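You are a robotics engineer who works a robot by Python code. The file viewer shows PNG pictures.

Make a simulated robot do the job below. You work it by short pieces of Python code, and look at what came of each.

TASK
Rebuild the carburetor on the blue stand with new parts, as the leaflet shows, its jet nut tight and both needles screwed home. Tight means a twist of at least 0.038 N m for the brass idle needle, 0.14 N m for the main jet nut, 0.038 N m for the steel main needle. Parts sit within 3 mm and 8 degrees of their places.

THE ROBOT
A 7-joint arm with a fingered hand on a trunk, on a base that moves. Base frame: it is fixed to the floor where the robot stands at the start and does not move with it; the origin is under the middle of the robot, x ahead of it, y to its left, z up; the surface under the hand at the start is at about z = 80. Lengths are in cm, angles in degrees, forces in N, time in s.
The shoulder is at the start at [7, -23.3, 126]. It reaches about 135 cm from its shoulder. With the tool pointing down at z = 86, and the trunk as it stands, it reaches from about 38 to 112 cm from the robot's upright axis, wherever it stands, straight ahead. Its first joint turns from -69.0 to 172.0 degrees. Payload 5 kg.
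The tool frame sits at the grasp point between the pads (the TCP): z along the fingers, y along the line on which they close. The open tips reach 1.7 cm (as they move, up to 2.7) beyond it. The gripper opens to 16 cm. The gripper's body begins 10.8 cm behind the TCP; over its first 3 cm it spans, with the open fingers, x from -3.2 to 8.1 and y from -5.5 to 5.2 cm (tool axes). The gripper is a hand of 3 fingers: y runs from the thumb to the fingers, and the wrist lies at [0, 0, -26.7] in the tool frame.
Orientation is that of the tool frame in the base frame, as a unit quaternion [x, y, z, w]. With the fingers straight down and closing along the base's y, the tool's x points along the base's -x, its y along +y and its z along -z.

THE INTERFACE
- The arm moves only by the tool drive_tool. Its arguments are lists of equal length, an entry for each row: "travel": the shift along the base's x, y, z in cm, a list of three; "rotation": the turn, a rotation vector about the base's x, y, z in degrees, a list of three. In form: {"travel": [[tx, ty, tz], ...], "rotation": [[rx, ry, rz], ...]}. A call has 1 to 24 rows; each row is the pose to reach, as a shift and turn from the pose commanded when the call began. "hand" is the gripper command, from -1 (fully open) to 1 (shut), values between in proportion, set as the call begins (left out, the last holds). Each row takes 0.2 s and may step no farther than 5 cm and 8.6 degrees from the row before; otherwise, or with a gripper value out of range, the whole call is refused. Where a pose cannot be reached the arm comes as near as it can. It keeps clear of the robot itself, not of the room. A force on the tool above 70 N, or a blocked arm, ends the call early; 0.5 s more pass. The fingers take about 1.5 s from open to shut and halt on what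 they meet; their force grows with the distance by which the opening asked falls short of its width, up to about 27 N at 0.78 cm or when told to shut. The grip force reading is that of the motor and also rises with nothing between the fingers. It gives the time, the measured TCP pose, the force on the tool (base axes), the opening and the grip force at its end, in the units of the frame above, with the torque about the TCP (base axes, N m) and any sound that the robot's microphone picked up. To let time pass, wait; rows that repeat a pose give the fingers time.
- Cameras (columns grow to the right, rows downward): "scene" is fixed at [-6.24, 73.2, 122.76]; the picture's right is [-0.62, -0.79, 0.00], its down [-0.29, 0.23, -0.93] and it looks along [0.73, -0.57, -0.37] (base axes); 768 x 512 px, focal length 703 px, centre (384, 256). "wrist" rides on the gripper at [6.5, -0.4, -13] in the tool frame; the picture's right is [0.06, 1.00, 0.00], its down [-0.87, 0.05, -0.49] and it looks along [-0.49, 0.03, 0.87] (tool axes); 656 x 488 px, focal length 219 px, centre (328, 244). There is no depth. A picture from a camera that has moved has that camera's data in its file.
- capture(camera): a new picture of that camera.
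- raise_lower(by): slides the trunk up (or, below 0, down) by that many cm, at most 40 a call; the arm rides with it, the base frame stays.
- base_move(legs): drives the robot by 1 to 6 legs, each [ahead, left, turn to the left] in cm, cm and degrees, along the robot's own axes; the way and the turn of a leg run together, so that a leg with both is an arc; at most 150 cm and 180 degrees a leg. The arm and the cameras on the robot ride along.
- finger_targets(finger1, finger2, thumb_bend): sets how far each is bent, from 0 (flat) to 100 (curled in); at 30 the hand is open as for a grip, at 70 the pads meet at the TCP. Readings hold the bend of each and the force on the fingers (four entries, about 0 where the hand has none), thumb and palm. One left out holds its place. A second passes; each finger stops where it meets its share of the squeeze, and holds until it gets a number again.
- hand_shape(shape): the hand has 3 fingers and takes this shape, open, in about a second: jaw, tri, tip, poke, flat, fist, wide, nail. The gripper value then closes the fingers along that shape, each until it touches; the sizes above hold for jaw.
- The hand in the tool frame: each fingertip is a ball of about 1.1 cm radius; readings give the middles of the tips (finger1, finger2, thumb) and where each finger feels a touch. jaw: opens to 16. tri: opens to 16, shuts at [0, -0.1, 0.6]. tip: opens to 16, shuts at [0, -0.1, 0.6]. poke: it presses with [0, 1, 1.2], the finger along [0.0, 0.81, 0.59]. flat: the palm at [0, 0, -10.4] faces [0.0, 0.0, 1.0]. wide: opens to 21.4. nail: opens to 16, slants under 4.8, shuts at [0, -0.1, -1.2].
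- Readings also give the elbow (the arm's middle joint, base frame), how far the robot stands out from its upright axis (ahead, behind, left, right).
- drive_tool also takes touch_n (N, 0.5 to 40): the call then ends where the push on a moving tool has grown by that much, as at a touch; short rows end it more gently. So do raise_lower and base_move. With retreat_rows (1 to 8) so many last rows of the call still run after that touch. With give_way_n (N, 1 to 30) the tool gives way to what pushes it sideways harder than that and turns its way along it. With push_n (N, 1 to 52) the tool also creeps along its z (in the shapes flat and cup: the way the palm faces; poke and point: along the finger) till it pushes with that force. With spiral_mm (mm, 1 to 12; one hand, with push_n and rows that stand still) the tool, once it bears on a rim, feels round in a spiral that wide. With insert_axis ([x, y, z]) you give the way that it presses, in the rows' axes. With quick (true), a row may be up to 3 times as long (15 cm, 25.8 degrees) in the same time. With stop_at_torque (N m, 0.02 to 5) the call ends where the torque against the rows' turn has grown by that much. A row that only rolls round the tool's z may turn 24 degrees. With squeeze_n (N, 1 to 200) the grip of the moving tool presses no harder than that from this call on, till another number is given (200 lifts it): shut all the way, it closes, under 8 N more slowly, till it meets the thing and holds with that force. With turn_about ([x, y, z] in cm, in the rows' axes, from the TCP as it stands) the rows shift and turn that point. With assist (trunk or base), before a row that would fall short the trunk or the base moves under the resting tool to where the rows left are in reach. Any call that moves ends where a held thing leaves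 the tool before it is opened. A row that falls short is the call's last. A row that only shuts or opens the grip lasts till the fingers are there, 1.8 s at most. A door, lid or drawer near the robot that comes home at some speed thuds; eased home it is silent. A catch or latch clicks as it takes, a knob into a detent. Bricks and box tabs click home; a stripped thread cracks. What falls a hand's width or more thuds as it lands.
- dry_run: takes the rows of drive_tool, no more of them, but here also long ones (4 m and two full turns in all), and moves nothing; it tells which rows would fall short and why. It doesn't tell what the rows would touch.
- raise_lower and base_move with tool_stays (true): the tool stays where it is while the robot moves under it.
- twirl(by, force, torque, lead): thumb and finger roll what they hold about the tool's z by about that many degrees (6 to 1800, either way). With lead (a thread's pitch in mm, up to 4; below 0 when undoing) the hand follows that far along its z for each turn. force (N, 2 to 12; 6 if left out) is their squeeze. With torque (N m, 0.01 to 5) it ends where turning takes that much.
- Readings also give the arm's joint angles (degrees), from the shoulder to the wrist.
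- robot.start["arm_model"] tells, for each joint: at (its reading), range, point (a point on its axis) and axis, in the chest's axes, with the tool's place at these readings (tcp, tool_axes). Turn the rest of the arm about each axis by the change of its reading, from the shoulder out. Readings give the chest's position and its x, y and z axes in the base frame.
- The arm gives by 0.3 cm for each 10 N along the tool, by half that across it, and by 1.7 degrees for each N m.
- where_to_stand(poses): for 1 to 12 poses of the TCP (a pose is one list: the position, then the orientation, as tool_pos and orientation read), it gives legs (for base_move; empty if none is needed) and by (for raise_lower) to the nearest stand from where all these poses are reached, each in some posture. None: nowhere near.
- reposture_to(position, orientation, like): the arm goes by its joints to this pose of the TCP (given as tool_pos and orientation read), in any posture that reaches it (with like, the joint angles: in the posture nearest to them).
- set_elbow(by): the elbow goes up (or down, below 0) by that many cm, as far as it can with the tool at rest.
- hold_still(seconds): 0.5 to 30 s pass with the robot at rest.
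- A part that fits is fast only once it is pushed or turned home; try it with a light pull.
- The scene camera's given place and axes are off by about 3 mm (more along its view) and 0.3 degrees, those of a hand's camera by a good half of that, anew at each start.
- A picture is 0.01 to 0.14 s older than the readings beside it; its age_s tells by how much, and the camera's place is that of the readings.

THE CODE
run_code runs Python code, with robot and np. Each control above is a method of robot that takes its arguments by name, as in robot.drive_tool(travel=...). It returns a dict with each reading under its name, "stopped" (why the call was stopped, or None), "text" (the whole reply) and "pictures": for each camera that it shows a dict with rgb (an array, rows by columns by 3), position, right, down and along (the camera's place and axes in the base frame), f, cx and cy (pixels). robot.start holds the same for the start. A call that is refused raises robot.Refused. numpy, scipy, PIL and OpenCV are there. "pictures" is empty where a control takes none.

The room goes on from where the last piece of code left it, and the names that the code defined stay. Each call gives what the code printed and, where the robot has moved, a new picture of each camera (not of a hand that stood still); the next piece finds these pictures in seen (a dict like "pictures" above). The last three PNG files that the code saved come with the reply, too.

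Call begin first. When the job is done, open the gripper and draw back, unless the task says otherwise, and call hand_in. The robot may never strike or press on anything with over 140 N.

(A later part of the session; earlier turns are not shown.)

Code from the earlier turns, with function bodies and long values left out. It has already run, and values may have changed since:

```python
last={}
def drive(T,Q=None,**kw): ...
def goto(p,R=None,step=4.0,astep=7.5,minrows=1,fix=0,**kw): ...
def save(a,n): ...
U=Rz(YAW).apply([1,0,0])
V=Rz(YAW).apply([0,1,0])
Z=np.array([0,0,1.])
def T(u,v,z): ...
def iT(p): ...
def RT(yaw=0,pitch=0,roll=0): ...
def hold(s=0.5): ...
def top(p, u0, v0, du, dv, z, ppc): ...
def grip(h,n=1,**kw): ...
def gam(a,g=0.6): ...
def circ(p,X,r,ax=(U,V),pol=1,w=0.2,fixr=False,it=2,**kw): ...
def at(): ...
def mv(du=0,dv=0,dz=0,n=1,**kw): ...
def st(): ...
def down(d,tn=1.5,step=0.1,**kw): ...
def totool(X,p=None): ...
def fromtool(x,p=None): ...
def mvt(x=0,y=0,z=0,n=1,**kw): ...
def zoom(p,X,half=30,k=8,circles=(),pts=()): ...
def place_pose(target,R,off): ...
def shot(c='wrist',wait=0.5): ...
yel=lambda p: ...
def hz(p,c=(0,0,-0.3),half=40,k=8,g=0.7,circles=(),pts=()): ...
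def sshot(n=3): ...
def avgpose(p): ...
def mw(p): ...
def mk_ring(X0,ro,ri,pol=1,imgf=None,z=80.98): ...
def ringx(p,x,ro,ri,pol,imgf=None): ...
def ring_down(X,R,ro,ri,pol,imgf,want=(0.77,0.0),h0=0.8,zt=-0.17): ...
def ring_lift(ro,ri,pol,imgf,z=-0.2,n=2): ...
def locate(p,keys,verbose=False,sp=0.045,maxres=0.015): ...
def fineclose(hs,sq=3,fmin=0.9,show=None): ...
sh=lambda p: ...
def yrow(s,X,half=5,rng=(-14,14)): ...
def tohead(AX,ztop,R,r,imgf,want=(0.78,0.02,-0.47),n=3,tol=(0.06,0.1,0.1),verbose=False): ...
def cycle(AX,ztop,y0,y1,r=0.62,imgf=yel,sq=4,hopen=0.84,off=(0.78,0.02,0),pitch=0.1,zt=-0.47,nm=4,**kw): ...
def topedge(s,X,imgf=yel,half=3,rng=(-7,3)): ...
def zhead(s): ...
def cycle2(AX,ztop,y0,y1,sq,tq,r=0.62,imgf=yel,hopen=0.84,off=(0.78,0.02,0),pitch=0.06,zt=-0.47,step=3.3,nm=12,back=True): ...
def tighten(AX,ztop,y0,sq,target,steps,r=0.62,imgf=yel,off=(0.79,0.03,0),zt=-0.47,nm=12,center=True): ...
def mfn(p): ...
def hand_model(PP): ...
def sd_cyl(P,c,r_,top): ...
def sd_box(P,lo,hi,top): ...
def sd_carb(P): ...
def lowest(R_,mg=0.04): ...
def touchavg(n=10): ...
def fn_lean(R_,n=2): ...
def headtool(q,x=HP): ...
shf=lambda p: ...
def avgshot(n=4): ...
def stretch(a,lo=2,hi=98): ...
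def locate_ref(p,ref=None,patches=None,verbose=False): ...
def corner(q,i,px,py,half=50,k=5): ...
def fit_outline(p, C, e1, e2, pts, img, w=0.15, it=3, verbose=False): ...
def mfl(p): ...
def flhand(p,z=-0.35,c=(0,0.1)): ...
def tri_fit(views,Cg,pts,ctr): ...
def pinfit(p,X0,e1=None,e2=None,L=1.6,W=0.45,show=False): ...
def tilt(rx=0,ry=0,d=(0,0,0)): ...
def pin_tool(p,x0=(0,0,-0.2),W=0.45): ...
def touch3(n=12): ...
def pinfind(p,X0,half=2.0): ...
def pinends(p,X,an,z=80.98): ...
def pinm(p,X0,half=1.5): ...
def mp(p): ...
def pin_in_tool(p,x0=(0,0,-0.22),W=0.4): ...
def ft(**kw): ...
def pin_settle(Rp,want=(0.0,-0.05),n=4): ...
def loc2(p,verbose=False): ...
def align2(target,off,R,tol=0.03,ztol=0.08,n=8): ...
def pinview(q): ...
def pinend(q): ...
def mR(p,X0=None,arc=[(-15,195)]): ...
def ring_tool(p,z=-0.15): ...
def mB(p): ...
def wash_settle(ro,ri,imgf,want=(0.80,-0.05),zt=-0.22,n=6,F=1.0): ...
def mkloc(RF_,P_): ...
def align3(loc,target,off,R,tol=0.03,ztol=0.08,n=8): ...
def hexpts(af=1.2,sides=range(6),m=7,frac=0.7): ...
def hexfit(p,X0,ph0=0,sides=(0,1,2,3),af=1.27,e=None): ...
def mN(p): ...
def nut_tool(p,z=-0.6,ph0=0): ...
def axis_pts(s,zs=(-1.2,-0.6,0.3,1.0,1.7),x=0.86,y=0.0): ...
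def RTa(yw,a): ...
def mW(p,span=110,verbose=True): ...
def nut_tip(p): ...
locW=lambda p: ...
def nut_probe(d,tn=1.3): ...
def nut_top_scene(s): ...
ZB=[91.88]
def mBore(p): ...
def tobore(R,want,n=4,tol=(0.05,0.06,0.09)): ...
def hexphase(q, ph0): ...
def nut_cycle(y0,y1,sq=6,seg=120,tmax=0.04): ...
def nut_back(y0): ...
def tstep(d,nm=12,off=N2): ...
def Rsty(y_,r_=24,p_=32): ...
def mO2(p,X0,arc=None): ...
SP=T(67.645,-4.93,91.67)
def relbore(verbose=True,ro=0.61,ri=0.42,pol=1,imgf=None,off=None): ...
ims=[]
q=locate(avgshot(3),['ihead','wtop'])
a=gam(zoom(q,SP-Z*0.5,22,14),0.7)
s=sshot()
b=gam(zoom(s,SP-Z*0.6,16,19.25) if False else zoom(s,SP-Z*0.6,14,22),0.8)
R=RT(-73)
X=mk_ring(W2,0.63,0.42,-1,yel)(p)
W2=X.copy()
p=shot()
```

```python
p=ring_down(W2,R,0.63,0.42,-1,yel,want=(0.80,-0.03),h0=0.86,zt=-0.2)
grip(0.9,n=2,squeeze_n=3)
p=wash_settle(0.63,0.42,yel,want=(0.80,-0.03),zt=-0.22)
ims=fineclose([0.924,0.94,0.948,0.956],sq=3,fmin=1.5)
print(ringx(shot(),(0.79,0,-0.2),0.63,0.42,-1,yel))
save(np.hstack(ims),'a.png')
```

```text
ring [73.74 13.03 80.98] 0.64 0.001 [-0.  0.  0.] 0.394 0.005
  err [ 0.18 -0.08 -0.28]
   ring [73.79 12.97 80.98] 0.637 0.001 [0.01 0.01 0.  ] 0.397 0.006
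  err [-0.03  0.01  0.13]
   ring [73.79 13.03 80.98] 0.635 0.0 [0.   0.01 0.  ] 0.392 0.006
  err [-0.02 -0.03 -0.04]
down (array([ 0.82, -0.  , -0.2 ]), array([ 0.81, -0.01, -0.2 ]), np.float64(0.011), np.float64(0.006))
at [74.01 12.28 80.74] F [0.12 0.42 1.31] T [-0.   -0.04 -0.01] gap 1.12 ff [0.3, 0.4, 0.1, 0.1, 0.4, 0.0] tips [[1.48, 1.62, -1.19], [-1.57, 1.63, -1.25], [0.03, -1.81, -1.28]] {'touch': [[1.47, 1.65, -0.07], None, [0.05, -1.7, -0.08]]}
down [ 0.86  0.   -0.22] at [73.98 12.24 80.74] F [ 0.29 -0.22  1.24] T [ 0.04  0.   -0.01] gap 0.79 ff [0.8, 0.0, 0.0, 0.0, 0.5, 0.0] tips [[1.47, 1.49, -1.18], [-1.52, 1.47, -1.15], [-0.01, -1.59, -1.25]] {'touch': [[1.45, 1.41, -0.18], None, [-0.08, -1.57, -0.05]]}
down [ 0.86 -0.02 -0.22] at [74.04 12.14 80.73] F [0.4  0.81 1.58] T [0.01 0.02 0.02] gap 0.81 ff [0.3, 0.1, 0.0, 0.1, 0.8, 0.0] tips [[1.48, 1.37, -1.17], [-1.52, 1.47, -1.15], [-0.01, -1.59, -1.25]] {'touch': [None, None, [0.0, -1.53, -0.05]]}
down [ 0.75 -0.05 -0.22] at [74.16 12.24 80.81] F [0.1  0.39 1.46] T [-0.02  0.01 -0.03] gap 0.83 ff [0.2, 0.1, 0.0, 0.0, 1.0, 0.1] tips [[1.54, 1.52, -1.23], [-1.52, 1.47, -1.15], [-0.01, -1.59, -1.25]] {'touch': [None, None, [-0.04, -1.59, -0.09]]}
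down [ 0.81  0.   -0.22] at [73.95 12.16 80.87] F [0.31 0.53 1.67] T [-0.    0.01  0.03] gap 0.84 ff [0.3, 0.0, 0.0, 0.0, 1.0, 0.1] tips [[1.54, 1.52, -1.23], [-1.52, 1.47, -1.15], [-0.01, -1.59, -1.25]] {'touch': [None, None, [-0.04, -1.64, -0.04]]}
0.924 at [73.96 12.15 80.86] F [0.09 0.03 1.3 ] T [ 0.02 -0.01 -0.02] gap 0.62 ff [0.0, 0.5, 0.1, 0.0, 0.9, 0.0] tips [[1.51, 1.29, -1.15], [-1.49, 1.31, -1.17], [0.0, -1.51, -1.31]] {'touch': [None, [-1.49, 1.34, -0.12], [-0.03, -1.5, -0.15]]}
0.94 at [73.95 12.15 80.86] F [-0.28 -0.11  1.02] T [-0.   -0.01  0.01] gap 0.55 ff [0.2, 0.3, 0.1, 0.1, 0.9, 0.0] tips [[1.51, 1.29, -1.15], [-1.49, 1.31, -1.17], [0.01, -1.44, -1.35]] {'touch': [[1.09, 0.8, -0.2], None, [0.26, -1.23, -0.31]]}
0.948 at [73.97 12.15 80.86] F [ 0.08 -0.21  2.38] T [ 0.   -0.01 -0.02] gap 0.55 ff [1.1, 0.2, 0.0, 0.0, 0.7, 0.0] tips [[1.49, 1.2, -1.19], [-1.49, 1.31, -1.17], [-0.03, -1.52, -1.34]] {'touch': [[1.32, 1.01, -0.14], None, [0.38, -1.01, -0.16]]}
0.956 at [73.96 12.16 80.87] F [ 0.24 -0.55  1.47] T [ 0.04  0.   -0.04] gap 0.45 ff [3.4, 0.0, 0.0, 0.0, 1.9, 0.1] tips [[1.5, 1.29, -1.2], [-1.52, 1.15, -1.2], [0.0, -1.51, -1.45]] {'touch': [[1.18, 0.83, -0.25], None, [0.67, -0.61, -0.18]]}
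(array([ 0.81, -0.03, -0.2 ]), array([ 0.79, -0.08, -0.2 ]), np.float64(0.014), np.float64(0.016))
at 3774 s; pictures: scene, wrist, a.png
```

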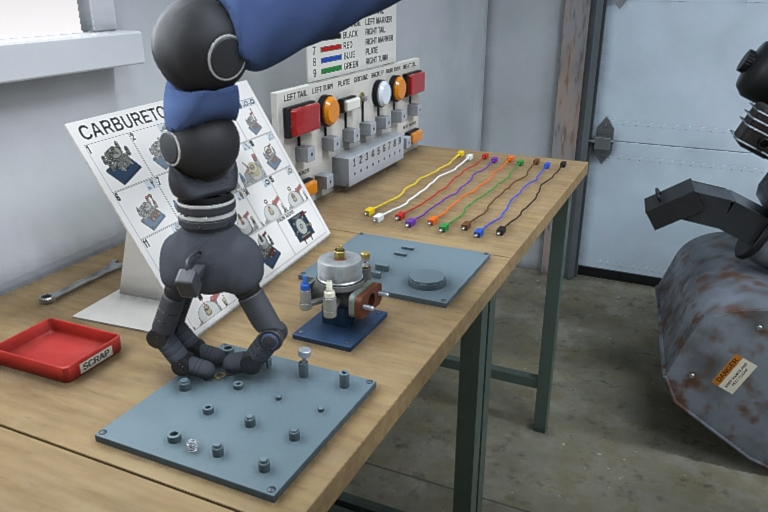

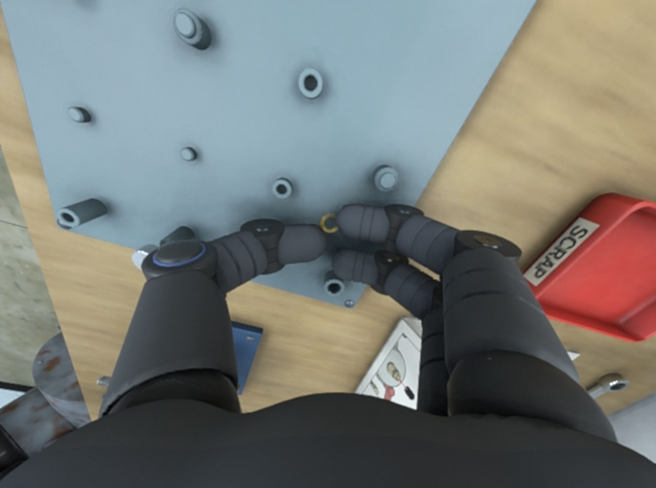

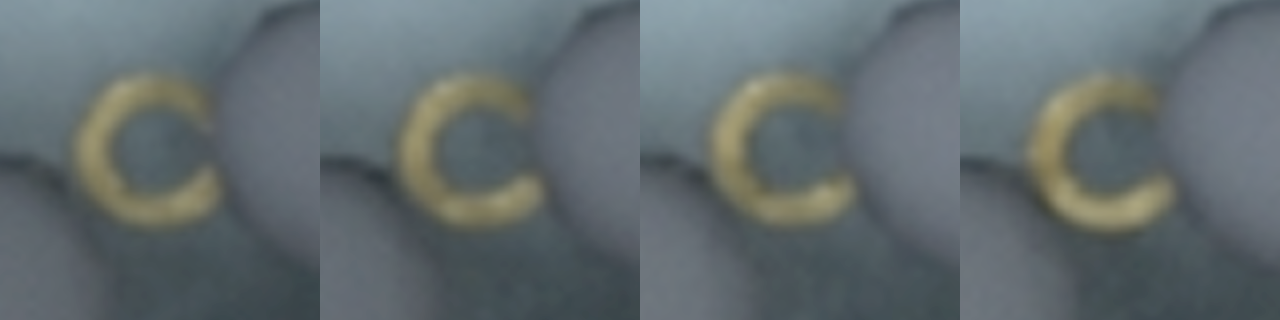

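```python
ims=ring_lift(0.63,0.42,-1,yel,z=-0.22,n=2)
s=sshot();ims.append(gam(zoom(s,fromtool((0.8,0,-0.2),shot()),22,10),0.7))
save(np.hstack(ims),'a.png')
```

```text
None (array([ 0.86, -0.07, -0.22]), array([ 0.83, -0.13, -0.22]), np.float64(0.013), np.float64(0.02))
at [73.98 12.07 81.16] F [ 0.09 -0.27  0.19] T [-0.   -0.01  0.  ] gap 0.43 ff [1.8, 0.0, 0.0, 0.1, 1.8, 0.1] tips [[1.56, 1.2, -1.22], [-1.56, 1.14, -1.31], [0.03, -1.52, -1.25]] {'touch': [[0.91, 0.51, -0.24], None, [0.71, -0.73, -0.21]]}
None (array([ 0.86, -0.08, -0.22]), array([ 0.84, -0.13, -0.22]), np.float64(0.021), np.float64(0.019))
at [73.93 12.28 81.49] F [-0.18  0.41 -0.12] T [ 0.   -0.04  0.  ] gap 0.43 ff [1.8, 0.0, 0.0, 0.0, 1.8, 0.1] tips [[1.56, 1.2, -1.22], [-1.56, 1.14, -1.31], [0.03, -1.52, -1.25]] {'touch': [[0.87, 0.43, -0.26], None, [0.69, -0.74, -0.23]]}
at 3778 s; pictures: scene, wrist, a.png
```

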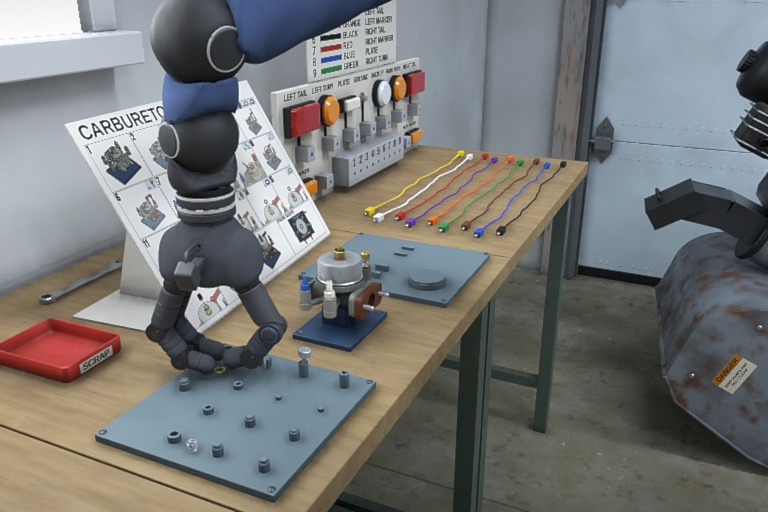

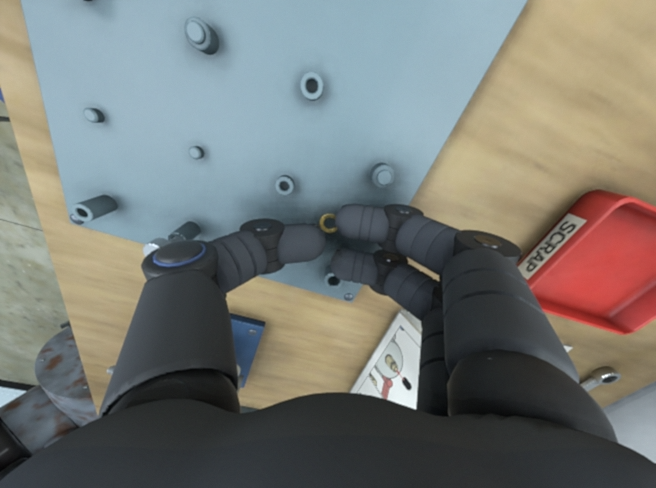

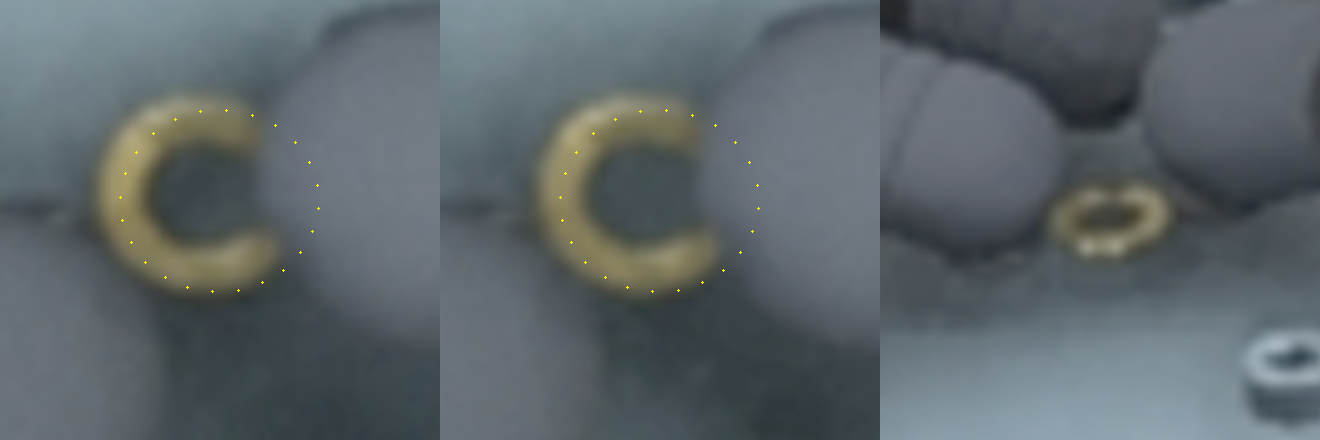

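```python
OW=np.array([0.83,-0.11,-0.23])
def wchk():
    p=shot();x=ringx(p,OW,0.63,0.42,-1,yel);print('washer',x[0].round(3),x[1].round(3),x[2],x[3],last['finger forces']);return p
r=drive([Z*0.5*(i+1) for i in range(8)]);wchk()
R=RT(-62)
goto(T(*at()[:2],94.3),RT(-73),step=1.0);wchk()
SP=T(67.66,-4.9,91.6)
goto(place_pose(SP+Z*2.8,R,OW),R,step=1.2,astep=3);wchk()
goto(place_pose(SP+Z*1.3,R,OW),R,step=0.4,touch_n=1.5);st()
p=avgpose(avgshot(3));q=locate(p,['ihead','wtop'],verbose=True)
for qq in (p,q):
    X,r,res,n=circ(qq,SP,0.25,pol=1,w=0.18,it=3,fixr=True);print(iT(X).round(3),res,n)
s=sshot()
save(np.hstack([hz(q,(0.8,0,0.3),22,14,circles=[(OW,0.63)]),gam(zoom(s,SP+Z*0.3,22,14),0.7)]),'a.png')
```

```text
washer [ 0.86 -0.07 -0.23] [ 0.87 -0.06 -0.23] 0.011 0.012 [1.1, 0.0, 0.1, 0.1, 1.1, 0.0]
washer [ 0.85 -0.09 -0.23] [ 0.89 -0.04 -0.23] 0.013 0.015 [1.1, 0.0, 0.0, 0.0, 1.1, 0.0]
washer [ 0.88 -0.05 -0.23] [ 0.86 -0.05 -0.23] 0.012 0.009 [1.0, 0.0, 0.0, 0.0, 1.1, 0.0]
at [68.   -5.59 92.6 ] F [ 0.85 -0.1  -0.2 ] T [0.02 0.01 0.04] gap 0.38 ff [1.1, 0.0, 0.0, 0.0, 1.1, 0.1] tips [[1.46, 1.2, -1.11], [-1.5, 1.21, -1.23], [-0.03, -1.44, -1.26]] {'touch': [[0.9, 0.52, -0.23], None, [0.7, -0.62, -0.22]]}
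    ihead [-0.041, -0.016, 0.0] 0.659 0.038 41
    wtop [0.011, -0.068, 0.0] 0.158 0.001 48
[67.59 -4.83 91.6 ] 0.008052334805733363 29
[67.6 -5.  91.6] 0.014174292702582192 43
at 3790 s; pictures: scene, wrist, a.png
```

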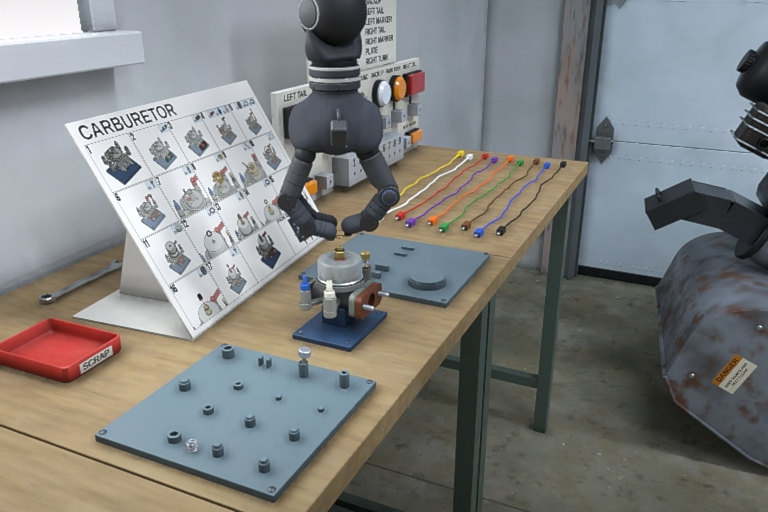

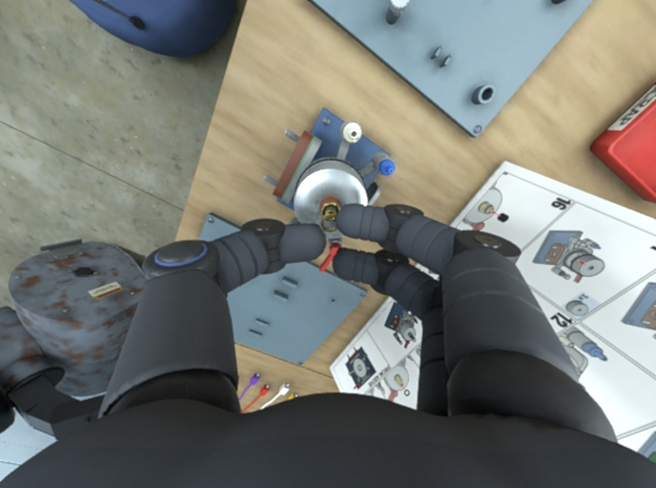

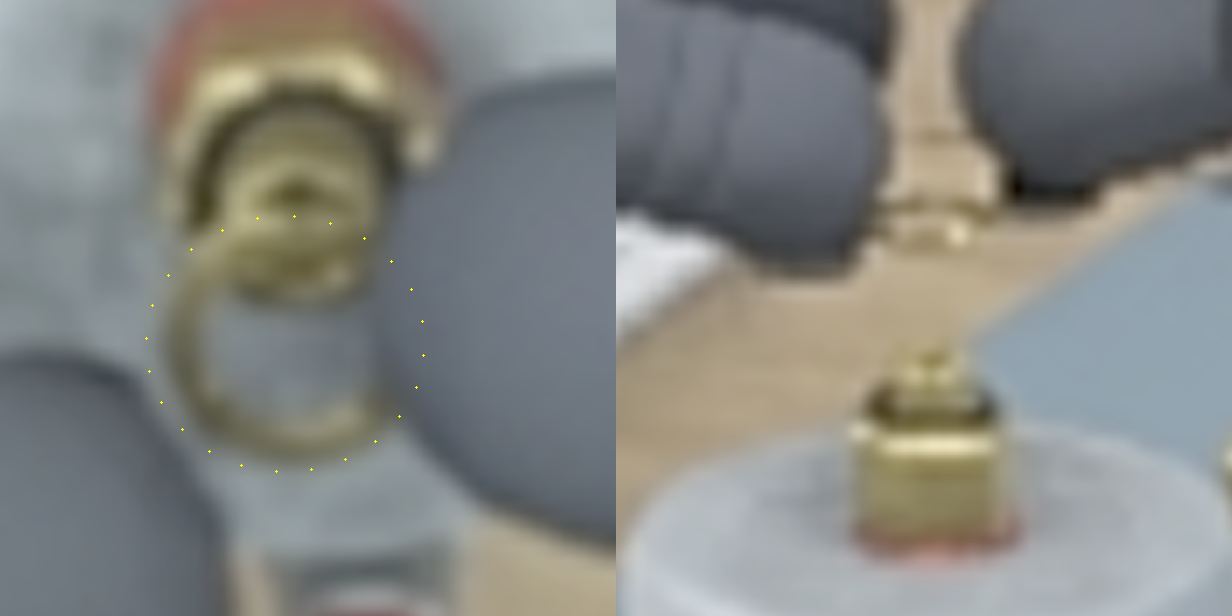

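```python
OW=np.array([0.86,-0.05,-0.23])
r=down(1.0,tn=1.2,step=0.1);st()
def both(off,ro,k=14):
    q=locate(avgshot(3),['wtop']);s=sshot()
    X,r,res,n=circ(q,SP,0.25,pol=1,w=0.13,it=3,fixr=True);d=iT(X-fromtool(off,q))
    print('bore',iT(X).round(3),round(res,3),n,'bore-part',d.round(3),'tool',(totool(X,q)-off).round(3))
    return q,d,np.hstack([hz(q,(0.8,0,0),22,k,circles=[(off,ro)],g=0.9),gam(zoom(s,SP,11,2*k),0.8)])
q,d,im=both(OW,0.63);save(im,'a.png')
```

```text
at [68.02 -5.54 91.8 ] F [0.59 0.71 0.7 ] T [-0.04 -0.03  0.  ] gap 0.38 ff [1.1, 0.1, 0.0, 0.0, 1.1, 0.0] tips [[1.46, 1.2, -1.11], [-1.5, 1.21, -1.23], [-0.03, -1.44, -1.26]] {'touch': [[0.88, 0.51, -0.26], None, [0.73, -0.61, -0.27]]}
bore [67.59 -4.82 91.6 ] 0.007 35 bore-part [ 0.02  0.03 -0.41] tool [0.02 0.03 0.41]
at 3793 s; pictures: scene, wrist, a.png
```

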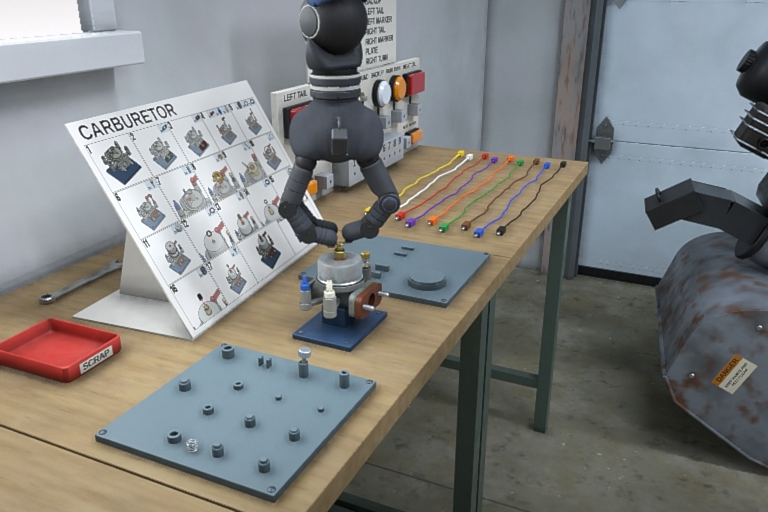

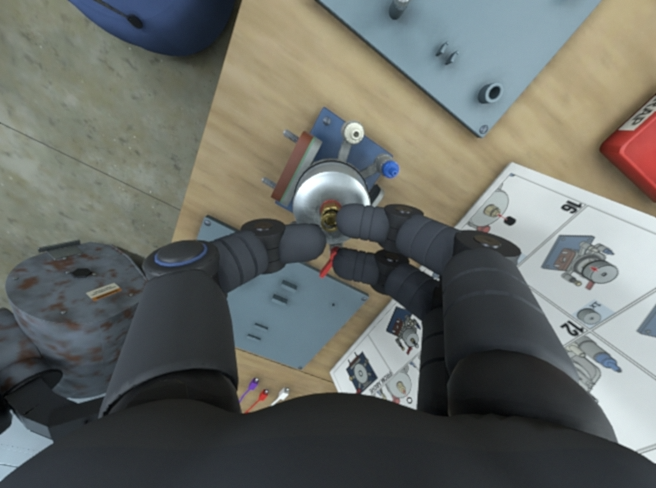

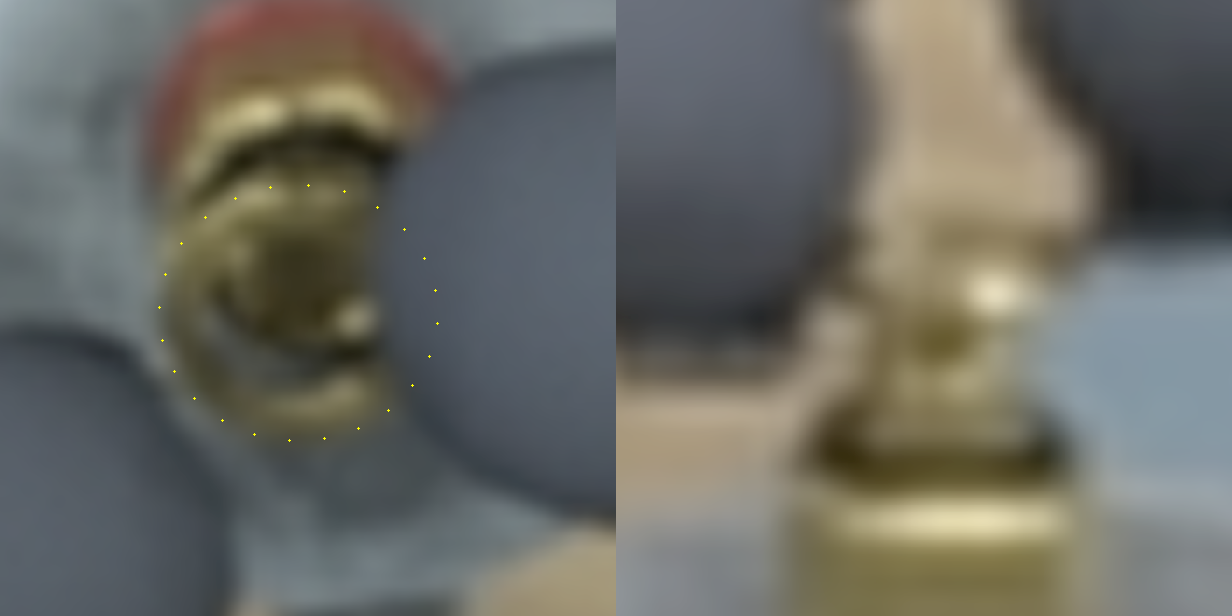

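```python
mvt(0.03,0.05,0.08);q,d,im0=both(OW,0.63,k=11)
if np.hypot(d[0],d[1])>0.06:
    mv(d[0],d[1],0);q,d,im0=both(OW,0.63,k=11)
r=down(0.5,tn=0.8,step=0.035);hold(0.6);print(r['stopped']);st()
q,d,im=both(OW,0.63,k=11);save(np.vstack([im0,im]),'a.png')
```

```text
bore [67.55 -4.94 91.6 ] 0.017 32 bore-part [-0.03 -0.11 -0.2 ] tool [-0.09 -0.08  0.2 ]
bore [67.58 -4.78 91.6 ] 0.011 42 bore-part [ 0.04  0.09 -0.15] tool [0.06 0.08 0.15]
stopped in row 11: the held thing left the tool; the commanded pose is now the measured one
at [68.   -5.57 91.24] F [-0.44 -0.31 -0.16] T [-0.02  0.02  0.03] gap 0.35 ff [0.0, 0.1, 0.1, 0.0, 0.1, 0.0] tips [[1.43, 1.29, -1.19], [-1.5, 1.21, -1.23], [-0.03, -1.44, -1.26]] 
bore [67.57 -4.79 91.6 ] 0.012 45 bore-part [0.05 0.08 0.15] tool [ 0.05  0.08 -0.15]
at 3800 s; pictures: scene, wrist, a.png
```

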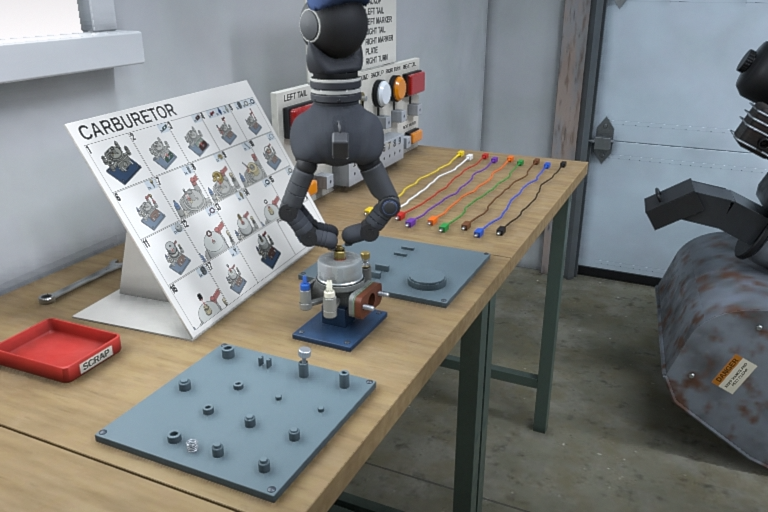

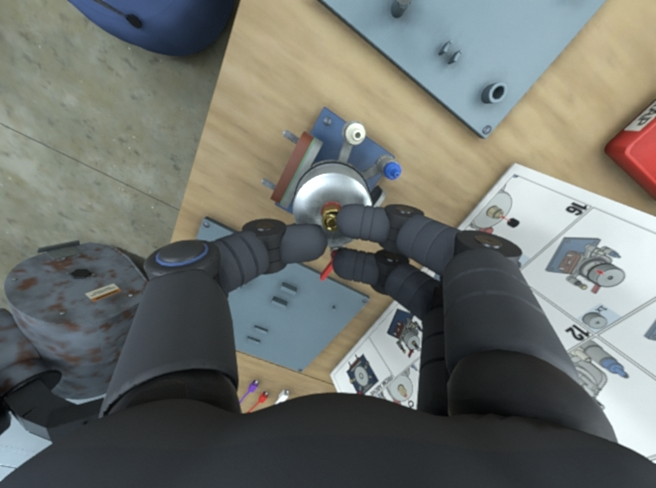

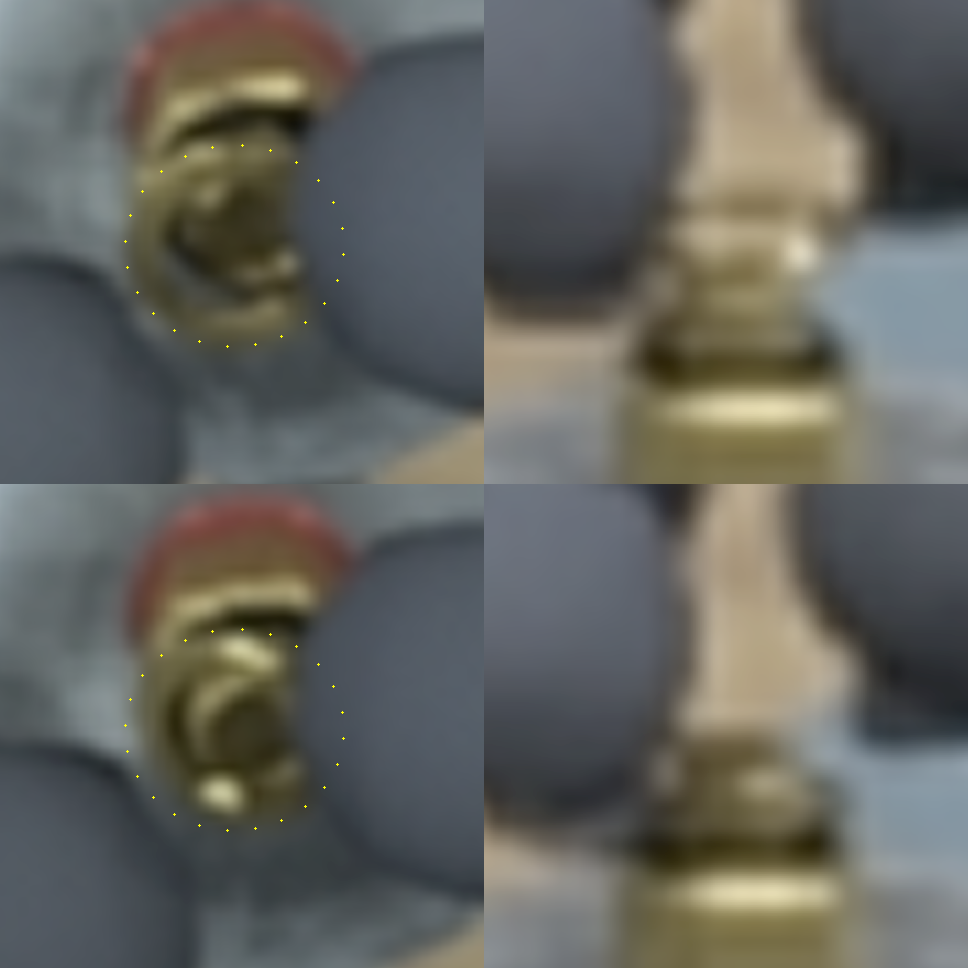

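```python
grip(0.84,n=3);mv(0,0,1.2,n=4)
q=locate(avgshot(3),['wtop']);a=gam(zoom(q,SP-Z*0.3,18,16),0.9)
mv(0,0,2.5,n=3);s=sshot();b=gam(zoom(s,SP-Z*0.5,12,24),0.9)
save(np.hstack([a,b]),'a.png')
```

```text
at 3804 s; pictures: scene, wrist, a.png
```

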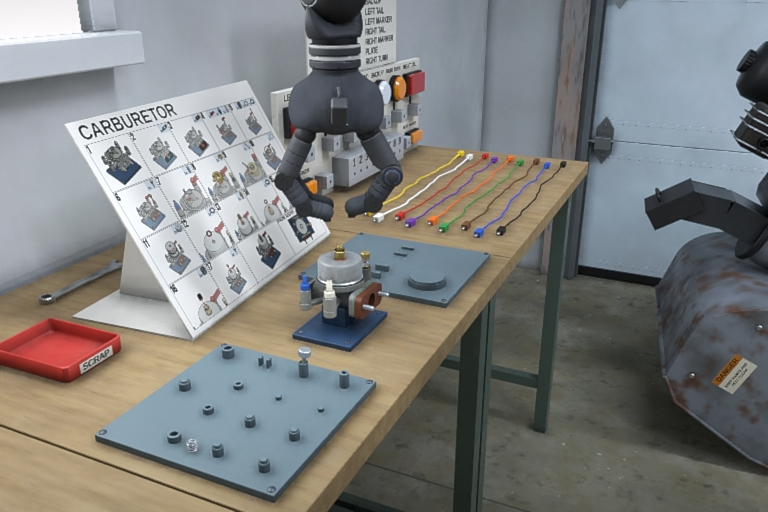

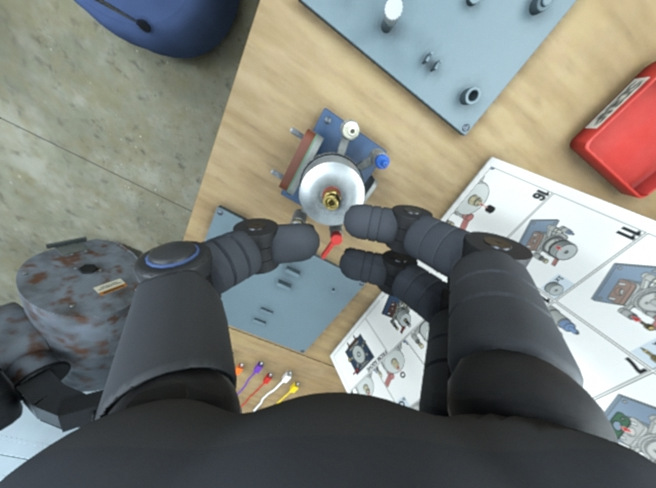

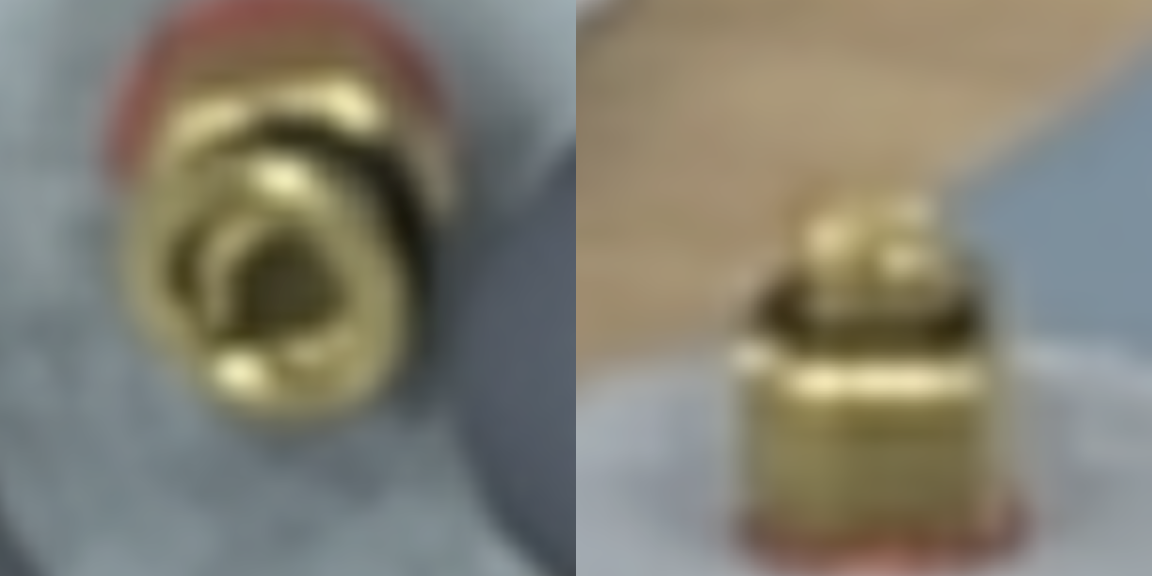

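```python
PV=[];grip(0.72,n=2)
for y_ in (-62,28,118,208):
    R=RT(y_);goto(place_pose(SP+Z*3.2,R,(1.5,0,0)),R,step=2,astep=8);goto(place_pose(SP+Z*0.9,R,(3.6,0,0)),R,step=1,fix=1,touch_n=2)
    PV.append(locate(avgshot(3),['wtop','ihead']));mv(0,0,2,n=2)
ims=[gam(top(q,67.65,-4.87,3,3,91.45,150),0.9) for q in PV]
save(np.vstack([np.hstack(ims[:2]),np.hstack(ims[2:])]),'a.png')
for q in PV: print(iT(q['position']).round(2),q['nlm'])
```

```text
[ 65.89  -2.76 105.63] 1
[ 65.19  -6.69 105.5 ] 2
[ 69.45  -7.22 105.54] 2
[ 69.91  -2.98 105.57] 1
at 3828 s; pictures: scene, wrist, a.png
```

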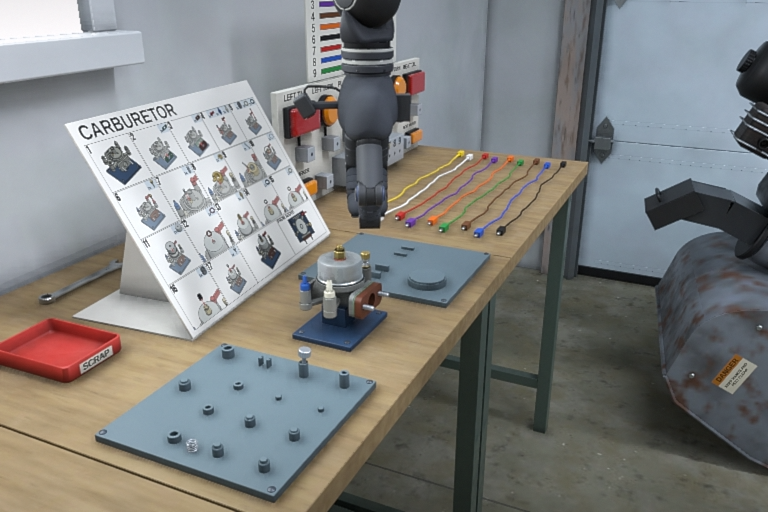

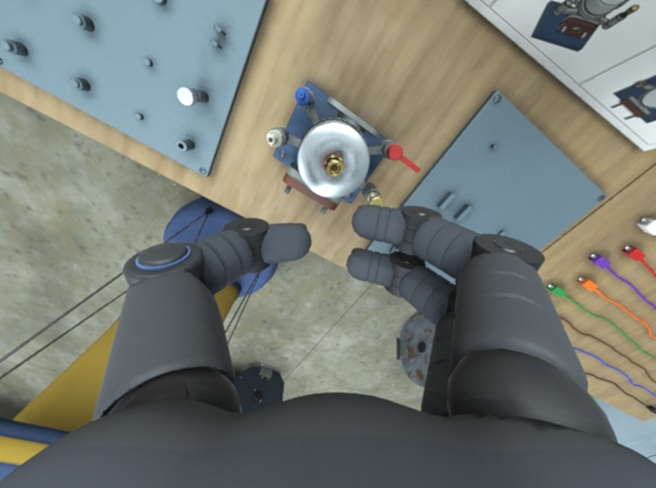

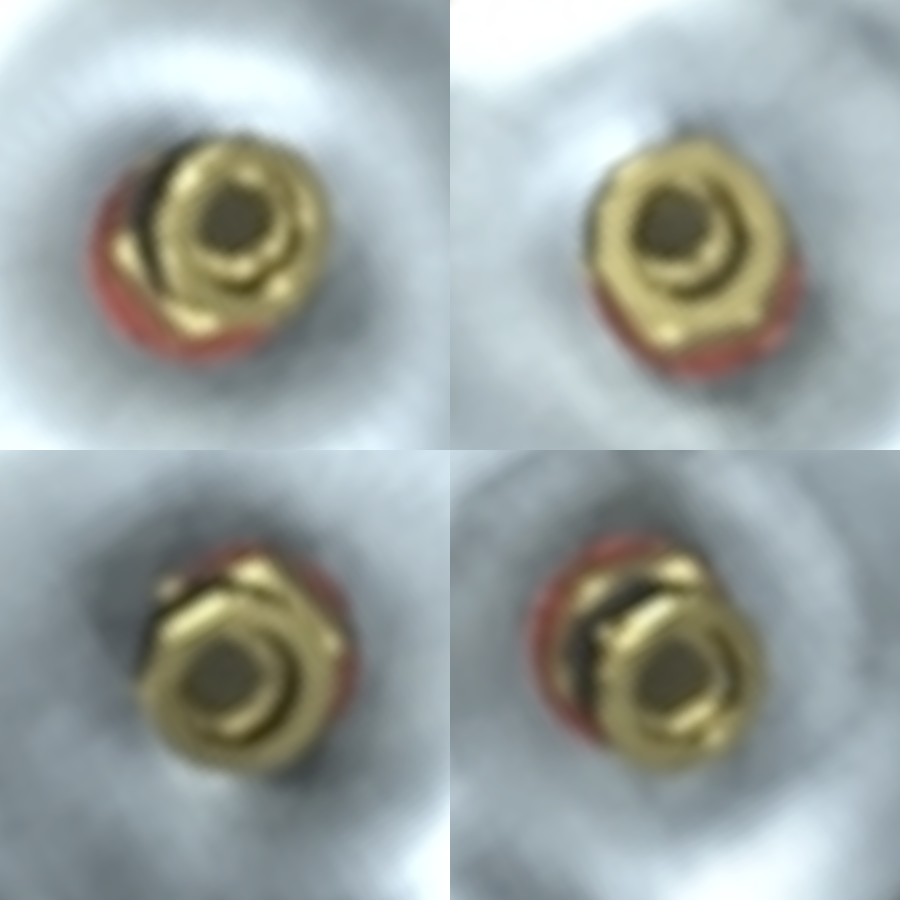

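```python
for y_ in (120,30,-42):
    R=RT(y_);goto(place_pose(SP+Z*3.0,R,(0.3,0,0)),R,step=2,astep=8)
grip(0.8,n=2)
ZB[0]=91.6
goto(place_pose(SP+Z*0.6,R,(0.3,-0.05,0)),R,step=0.6,touch_n=2)
e,q=tobore(R,(0.3,-0.05,0.4),n=3);print(e.round(2))
down(0.9,tn=1.5,step=0.08)
e,q=tobore(R,(0.3,-0.12,-0.55),n=3);print(e.round(2));st()
s=sshot()
save(np.hstack([hz(shot(),(0.3,-0.2,-0.3),22,14,g=0.9),gam(zoom(s,SP-Z*0.3,14,22),0.8)]),'a.png')
```

```text
[-0.03  0.01 -0.03]
[-0.08 -0.05  0.06]
at [67.95 -4.89 91.13] F [ 0.28  0.53 -0.38] T [-0.    0.01  0.01] gap 1.61 ff [0.1, 0.1, 0.0, 0.0, 0.1, 0.0] tips [[1.5, 1.72, -1.2], [-1.53, 1.8, -1.15], [-0.04, -2.03, -1.31]]
at 3846 s; pictures: scene, wrist, a.png
```

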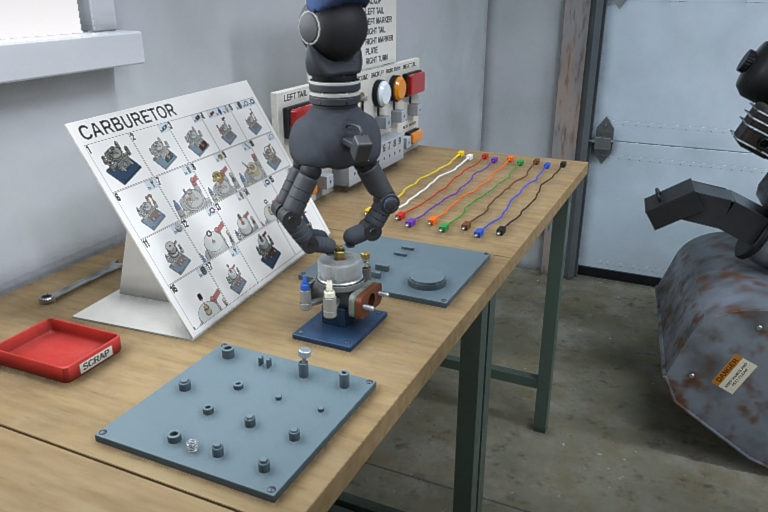

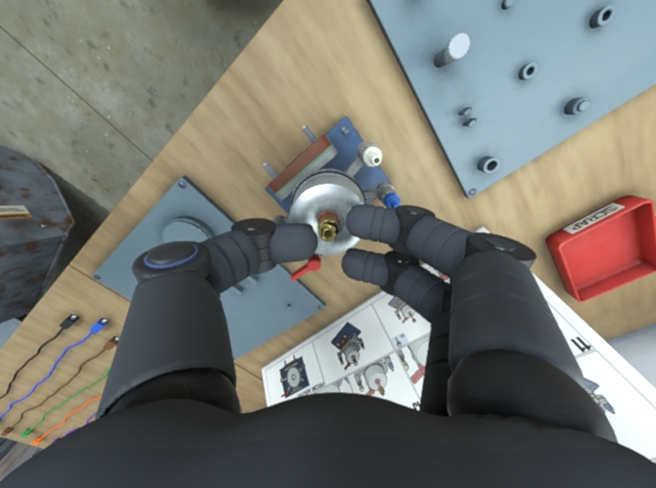

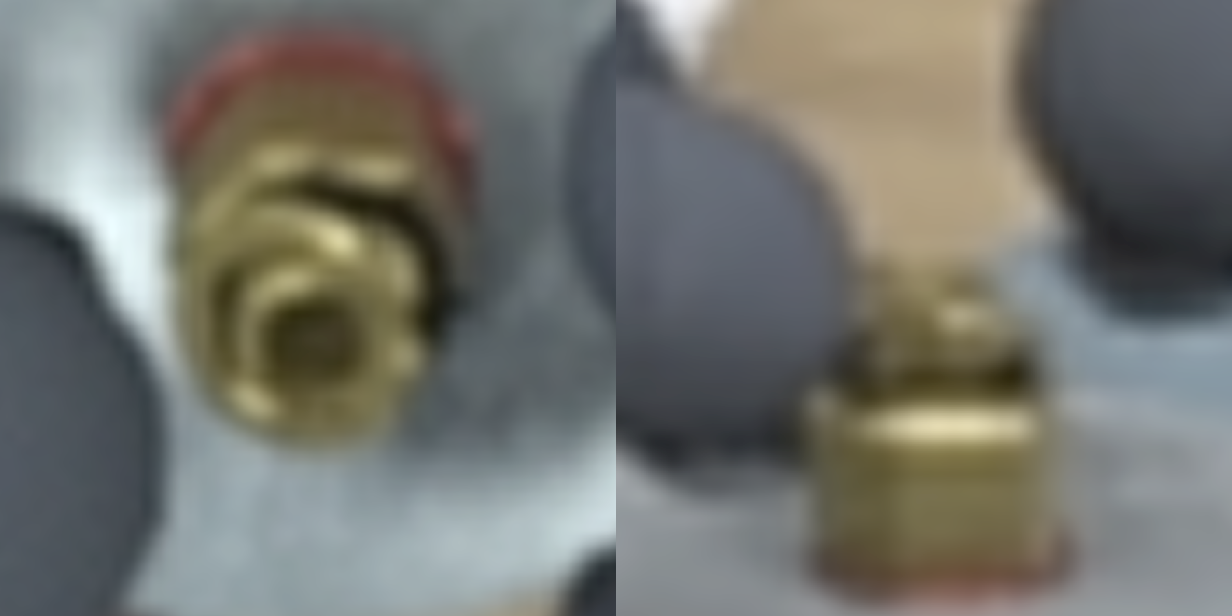

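```python
def sview(extra=(),half=14,k=22):
    s=sshot();q=avgpose(shot());X,_=mBore(q)
    pts=[fromtool(x,q) for x in extra]
    cs=[(X,0.35,(U,V),(255,255,0)),(X-Z*0.5,0.61,(U,V),(0,255,0))]
    return gam(zoom(s,X-Z*0.2,half,k,cs,pts),0.8),totool(X,q),q
im,xb,q=sview([(0.7,-1.19,-0.22),(-0.7,-1.19,-0.22),(0.7,-2.0,-0.13)]);print(xb)
ims=[im,hz(q,(0.3,-0.3,-0.3),22,14,g=0.9)]
save(np.hstack(ims),'a.png')
```

```text
[ 0.22 -0.14 -0.49]
at 3847 s; pictures: scene, wrist, a.png
```

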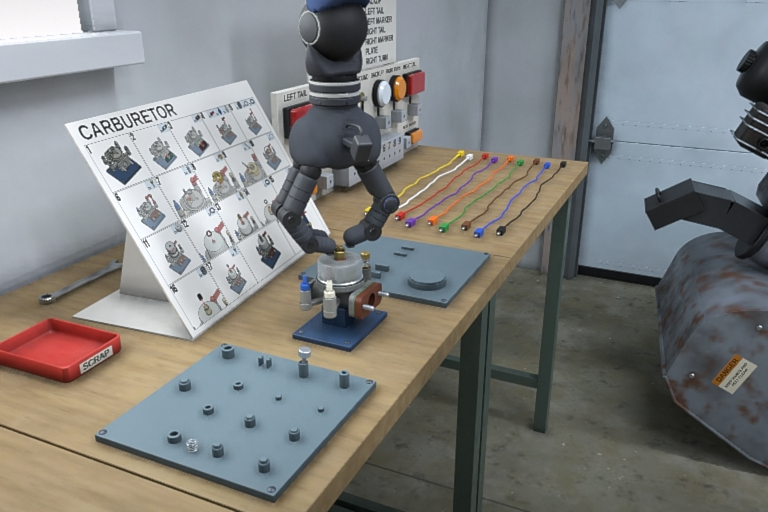

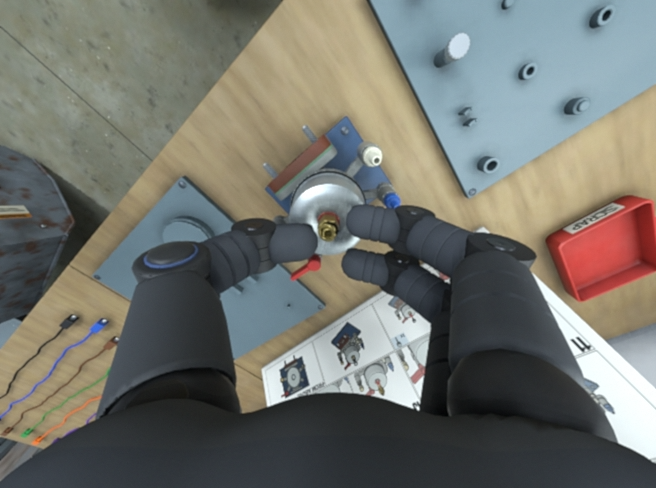

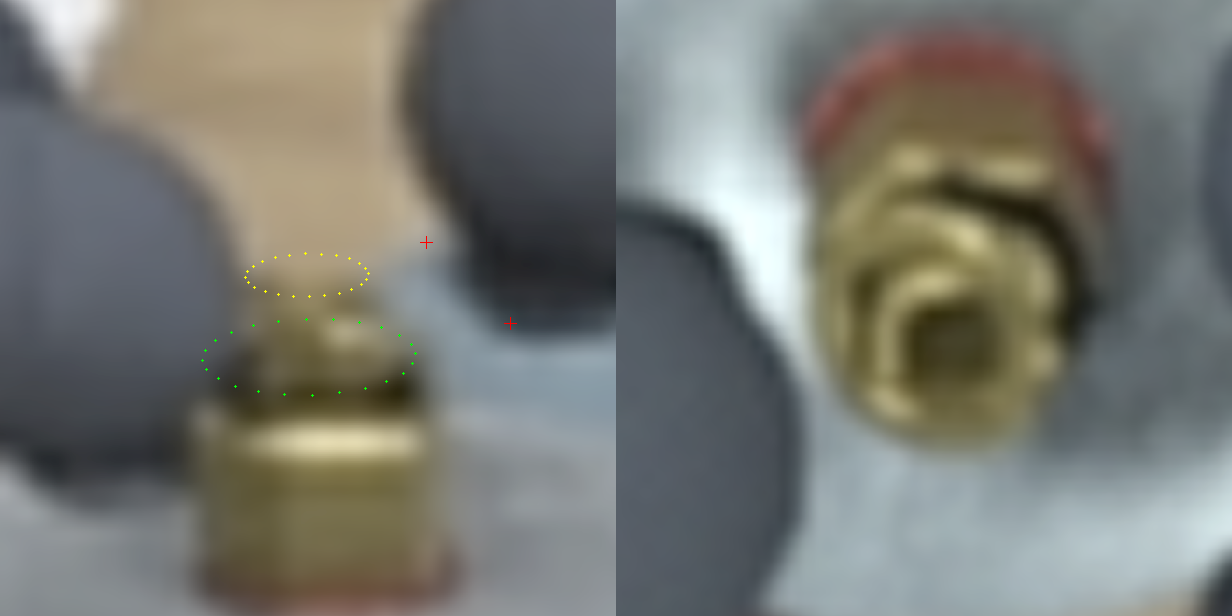

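```python
ZB[0]=91.5
mv(0,0,-0.18,n=2);ims=[]
for k in range(6):
    mvt(0,0.1 if k<2 else 0.06,0,n=2);hold(0.5)
    q=avgpose(shot());X,_=mBore(q);xb=totool(X,q);print(xb.round(2),at(),last['finger forces'],last.get('touch'),iT(last['mean force']))
    ims.append(hz(q,(0.3,-0.4,-0.3),20,9,g=0.9))
    if last['finger forces'][4]>0.4 or xb[1]<-0.57: break
im,xb,q=sview([(0.7,-1.19,-0.22),(-0.7,-1.19,-0.22)],half=12,k=15)
ims.append(im)
while len(ims)%4: ims.append(ims[0]*0)
save(np.vstack([np.hstack(ims[i:i+4]) for i in range(0,len(ims),4)]),'a.png')
```

```text
[ 0.19 -0.15 -0.54] [68.07 -4.8  91.  ] [0.1, 0.1, 0.0, 0.1, 0.0, 0.0] None [-0.08  0.07  0.34]
[ 0.22 -0.3  -0.59] [67.98 -4.83 90.88] [0.0, 0.0, 0.0, 0.0, 0.0, 0.0] None [-0.12 -0.28  0.37]
[ 0.26 -0.43 -0.65] [68.01 -4.73 90.9 ] [0.1, 0.0, 0.0, 0.1, 0.0, 0.0] None [-0.01 -0.17  0.16]
[ 0.26 -0.43 -0.65] [68.01 -4.73 90.9 ] [0.0, 0.0, 0.1, 0.0, 0.0, 0.1] None [-0.21 -0.04 -0.3 ]
[ 0.2  -0.54 -0.62] [68.19 -4.6  90.96] [0.0, 0.0, 0.0, 0.0, 0.0, 0.0] None [-0.26  0.1  -0.07]
[ 0.2  -0.55 -0.61] [68.19 -4.6  90.97] [0.0, 0.0, 0.0, 0.0, 0.1, 0.1] None [-0.1   0.47 -0.17]
at 3860 s; pictures: scene, wrist, a.png
```

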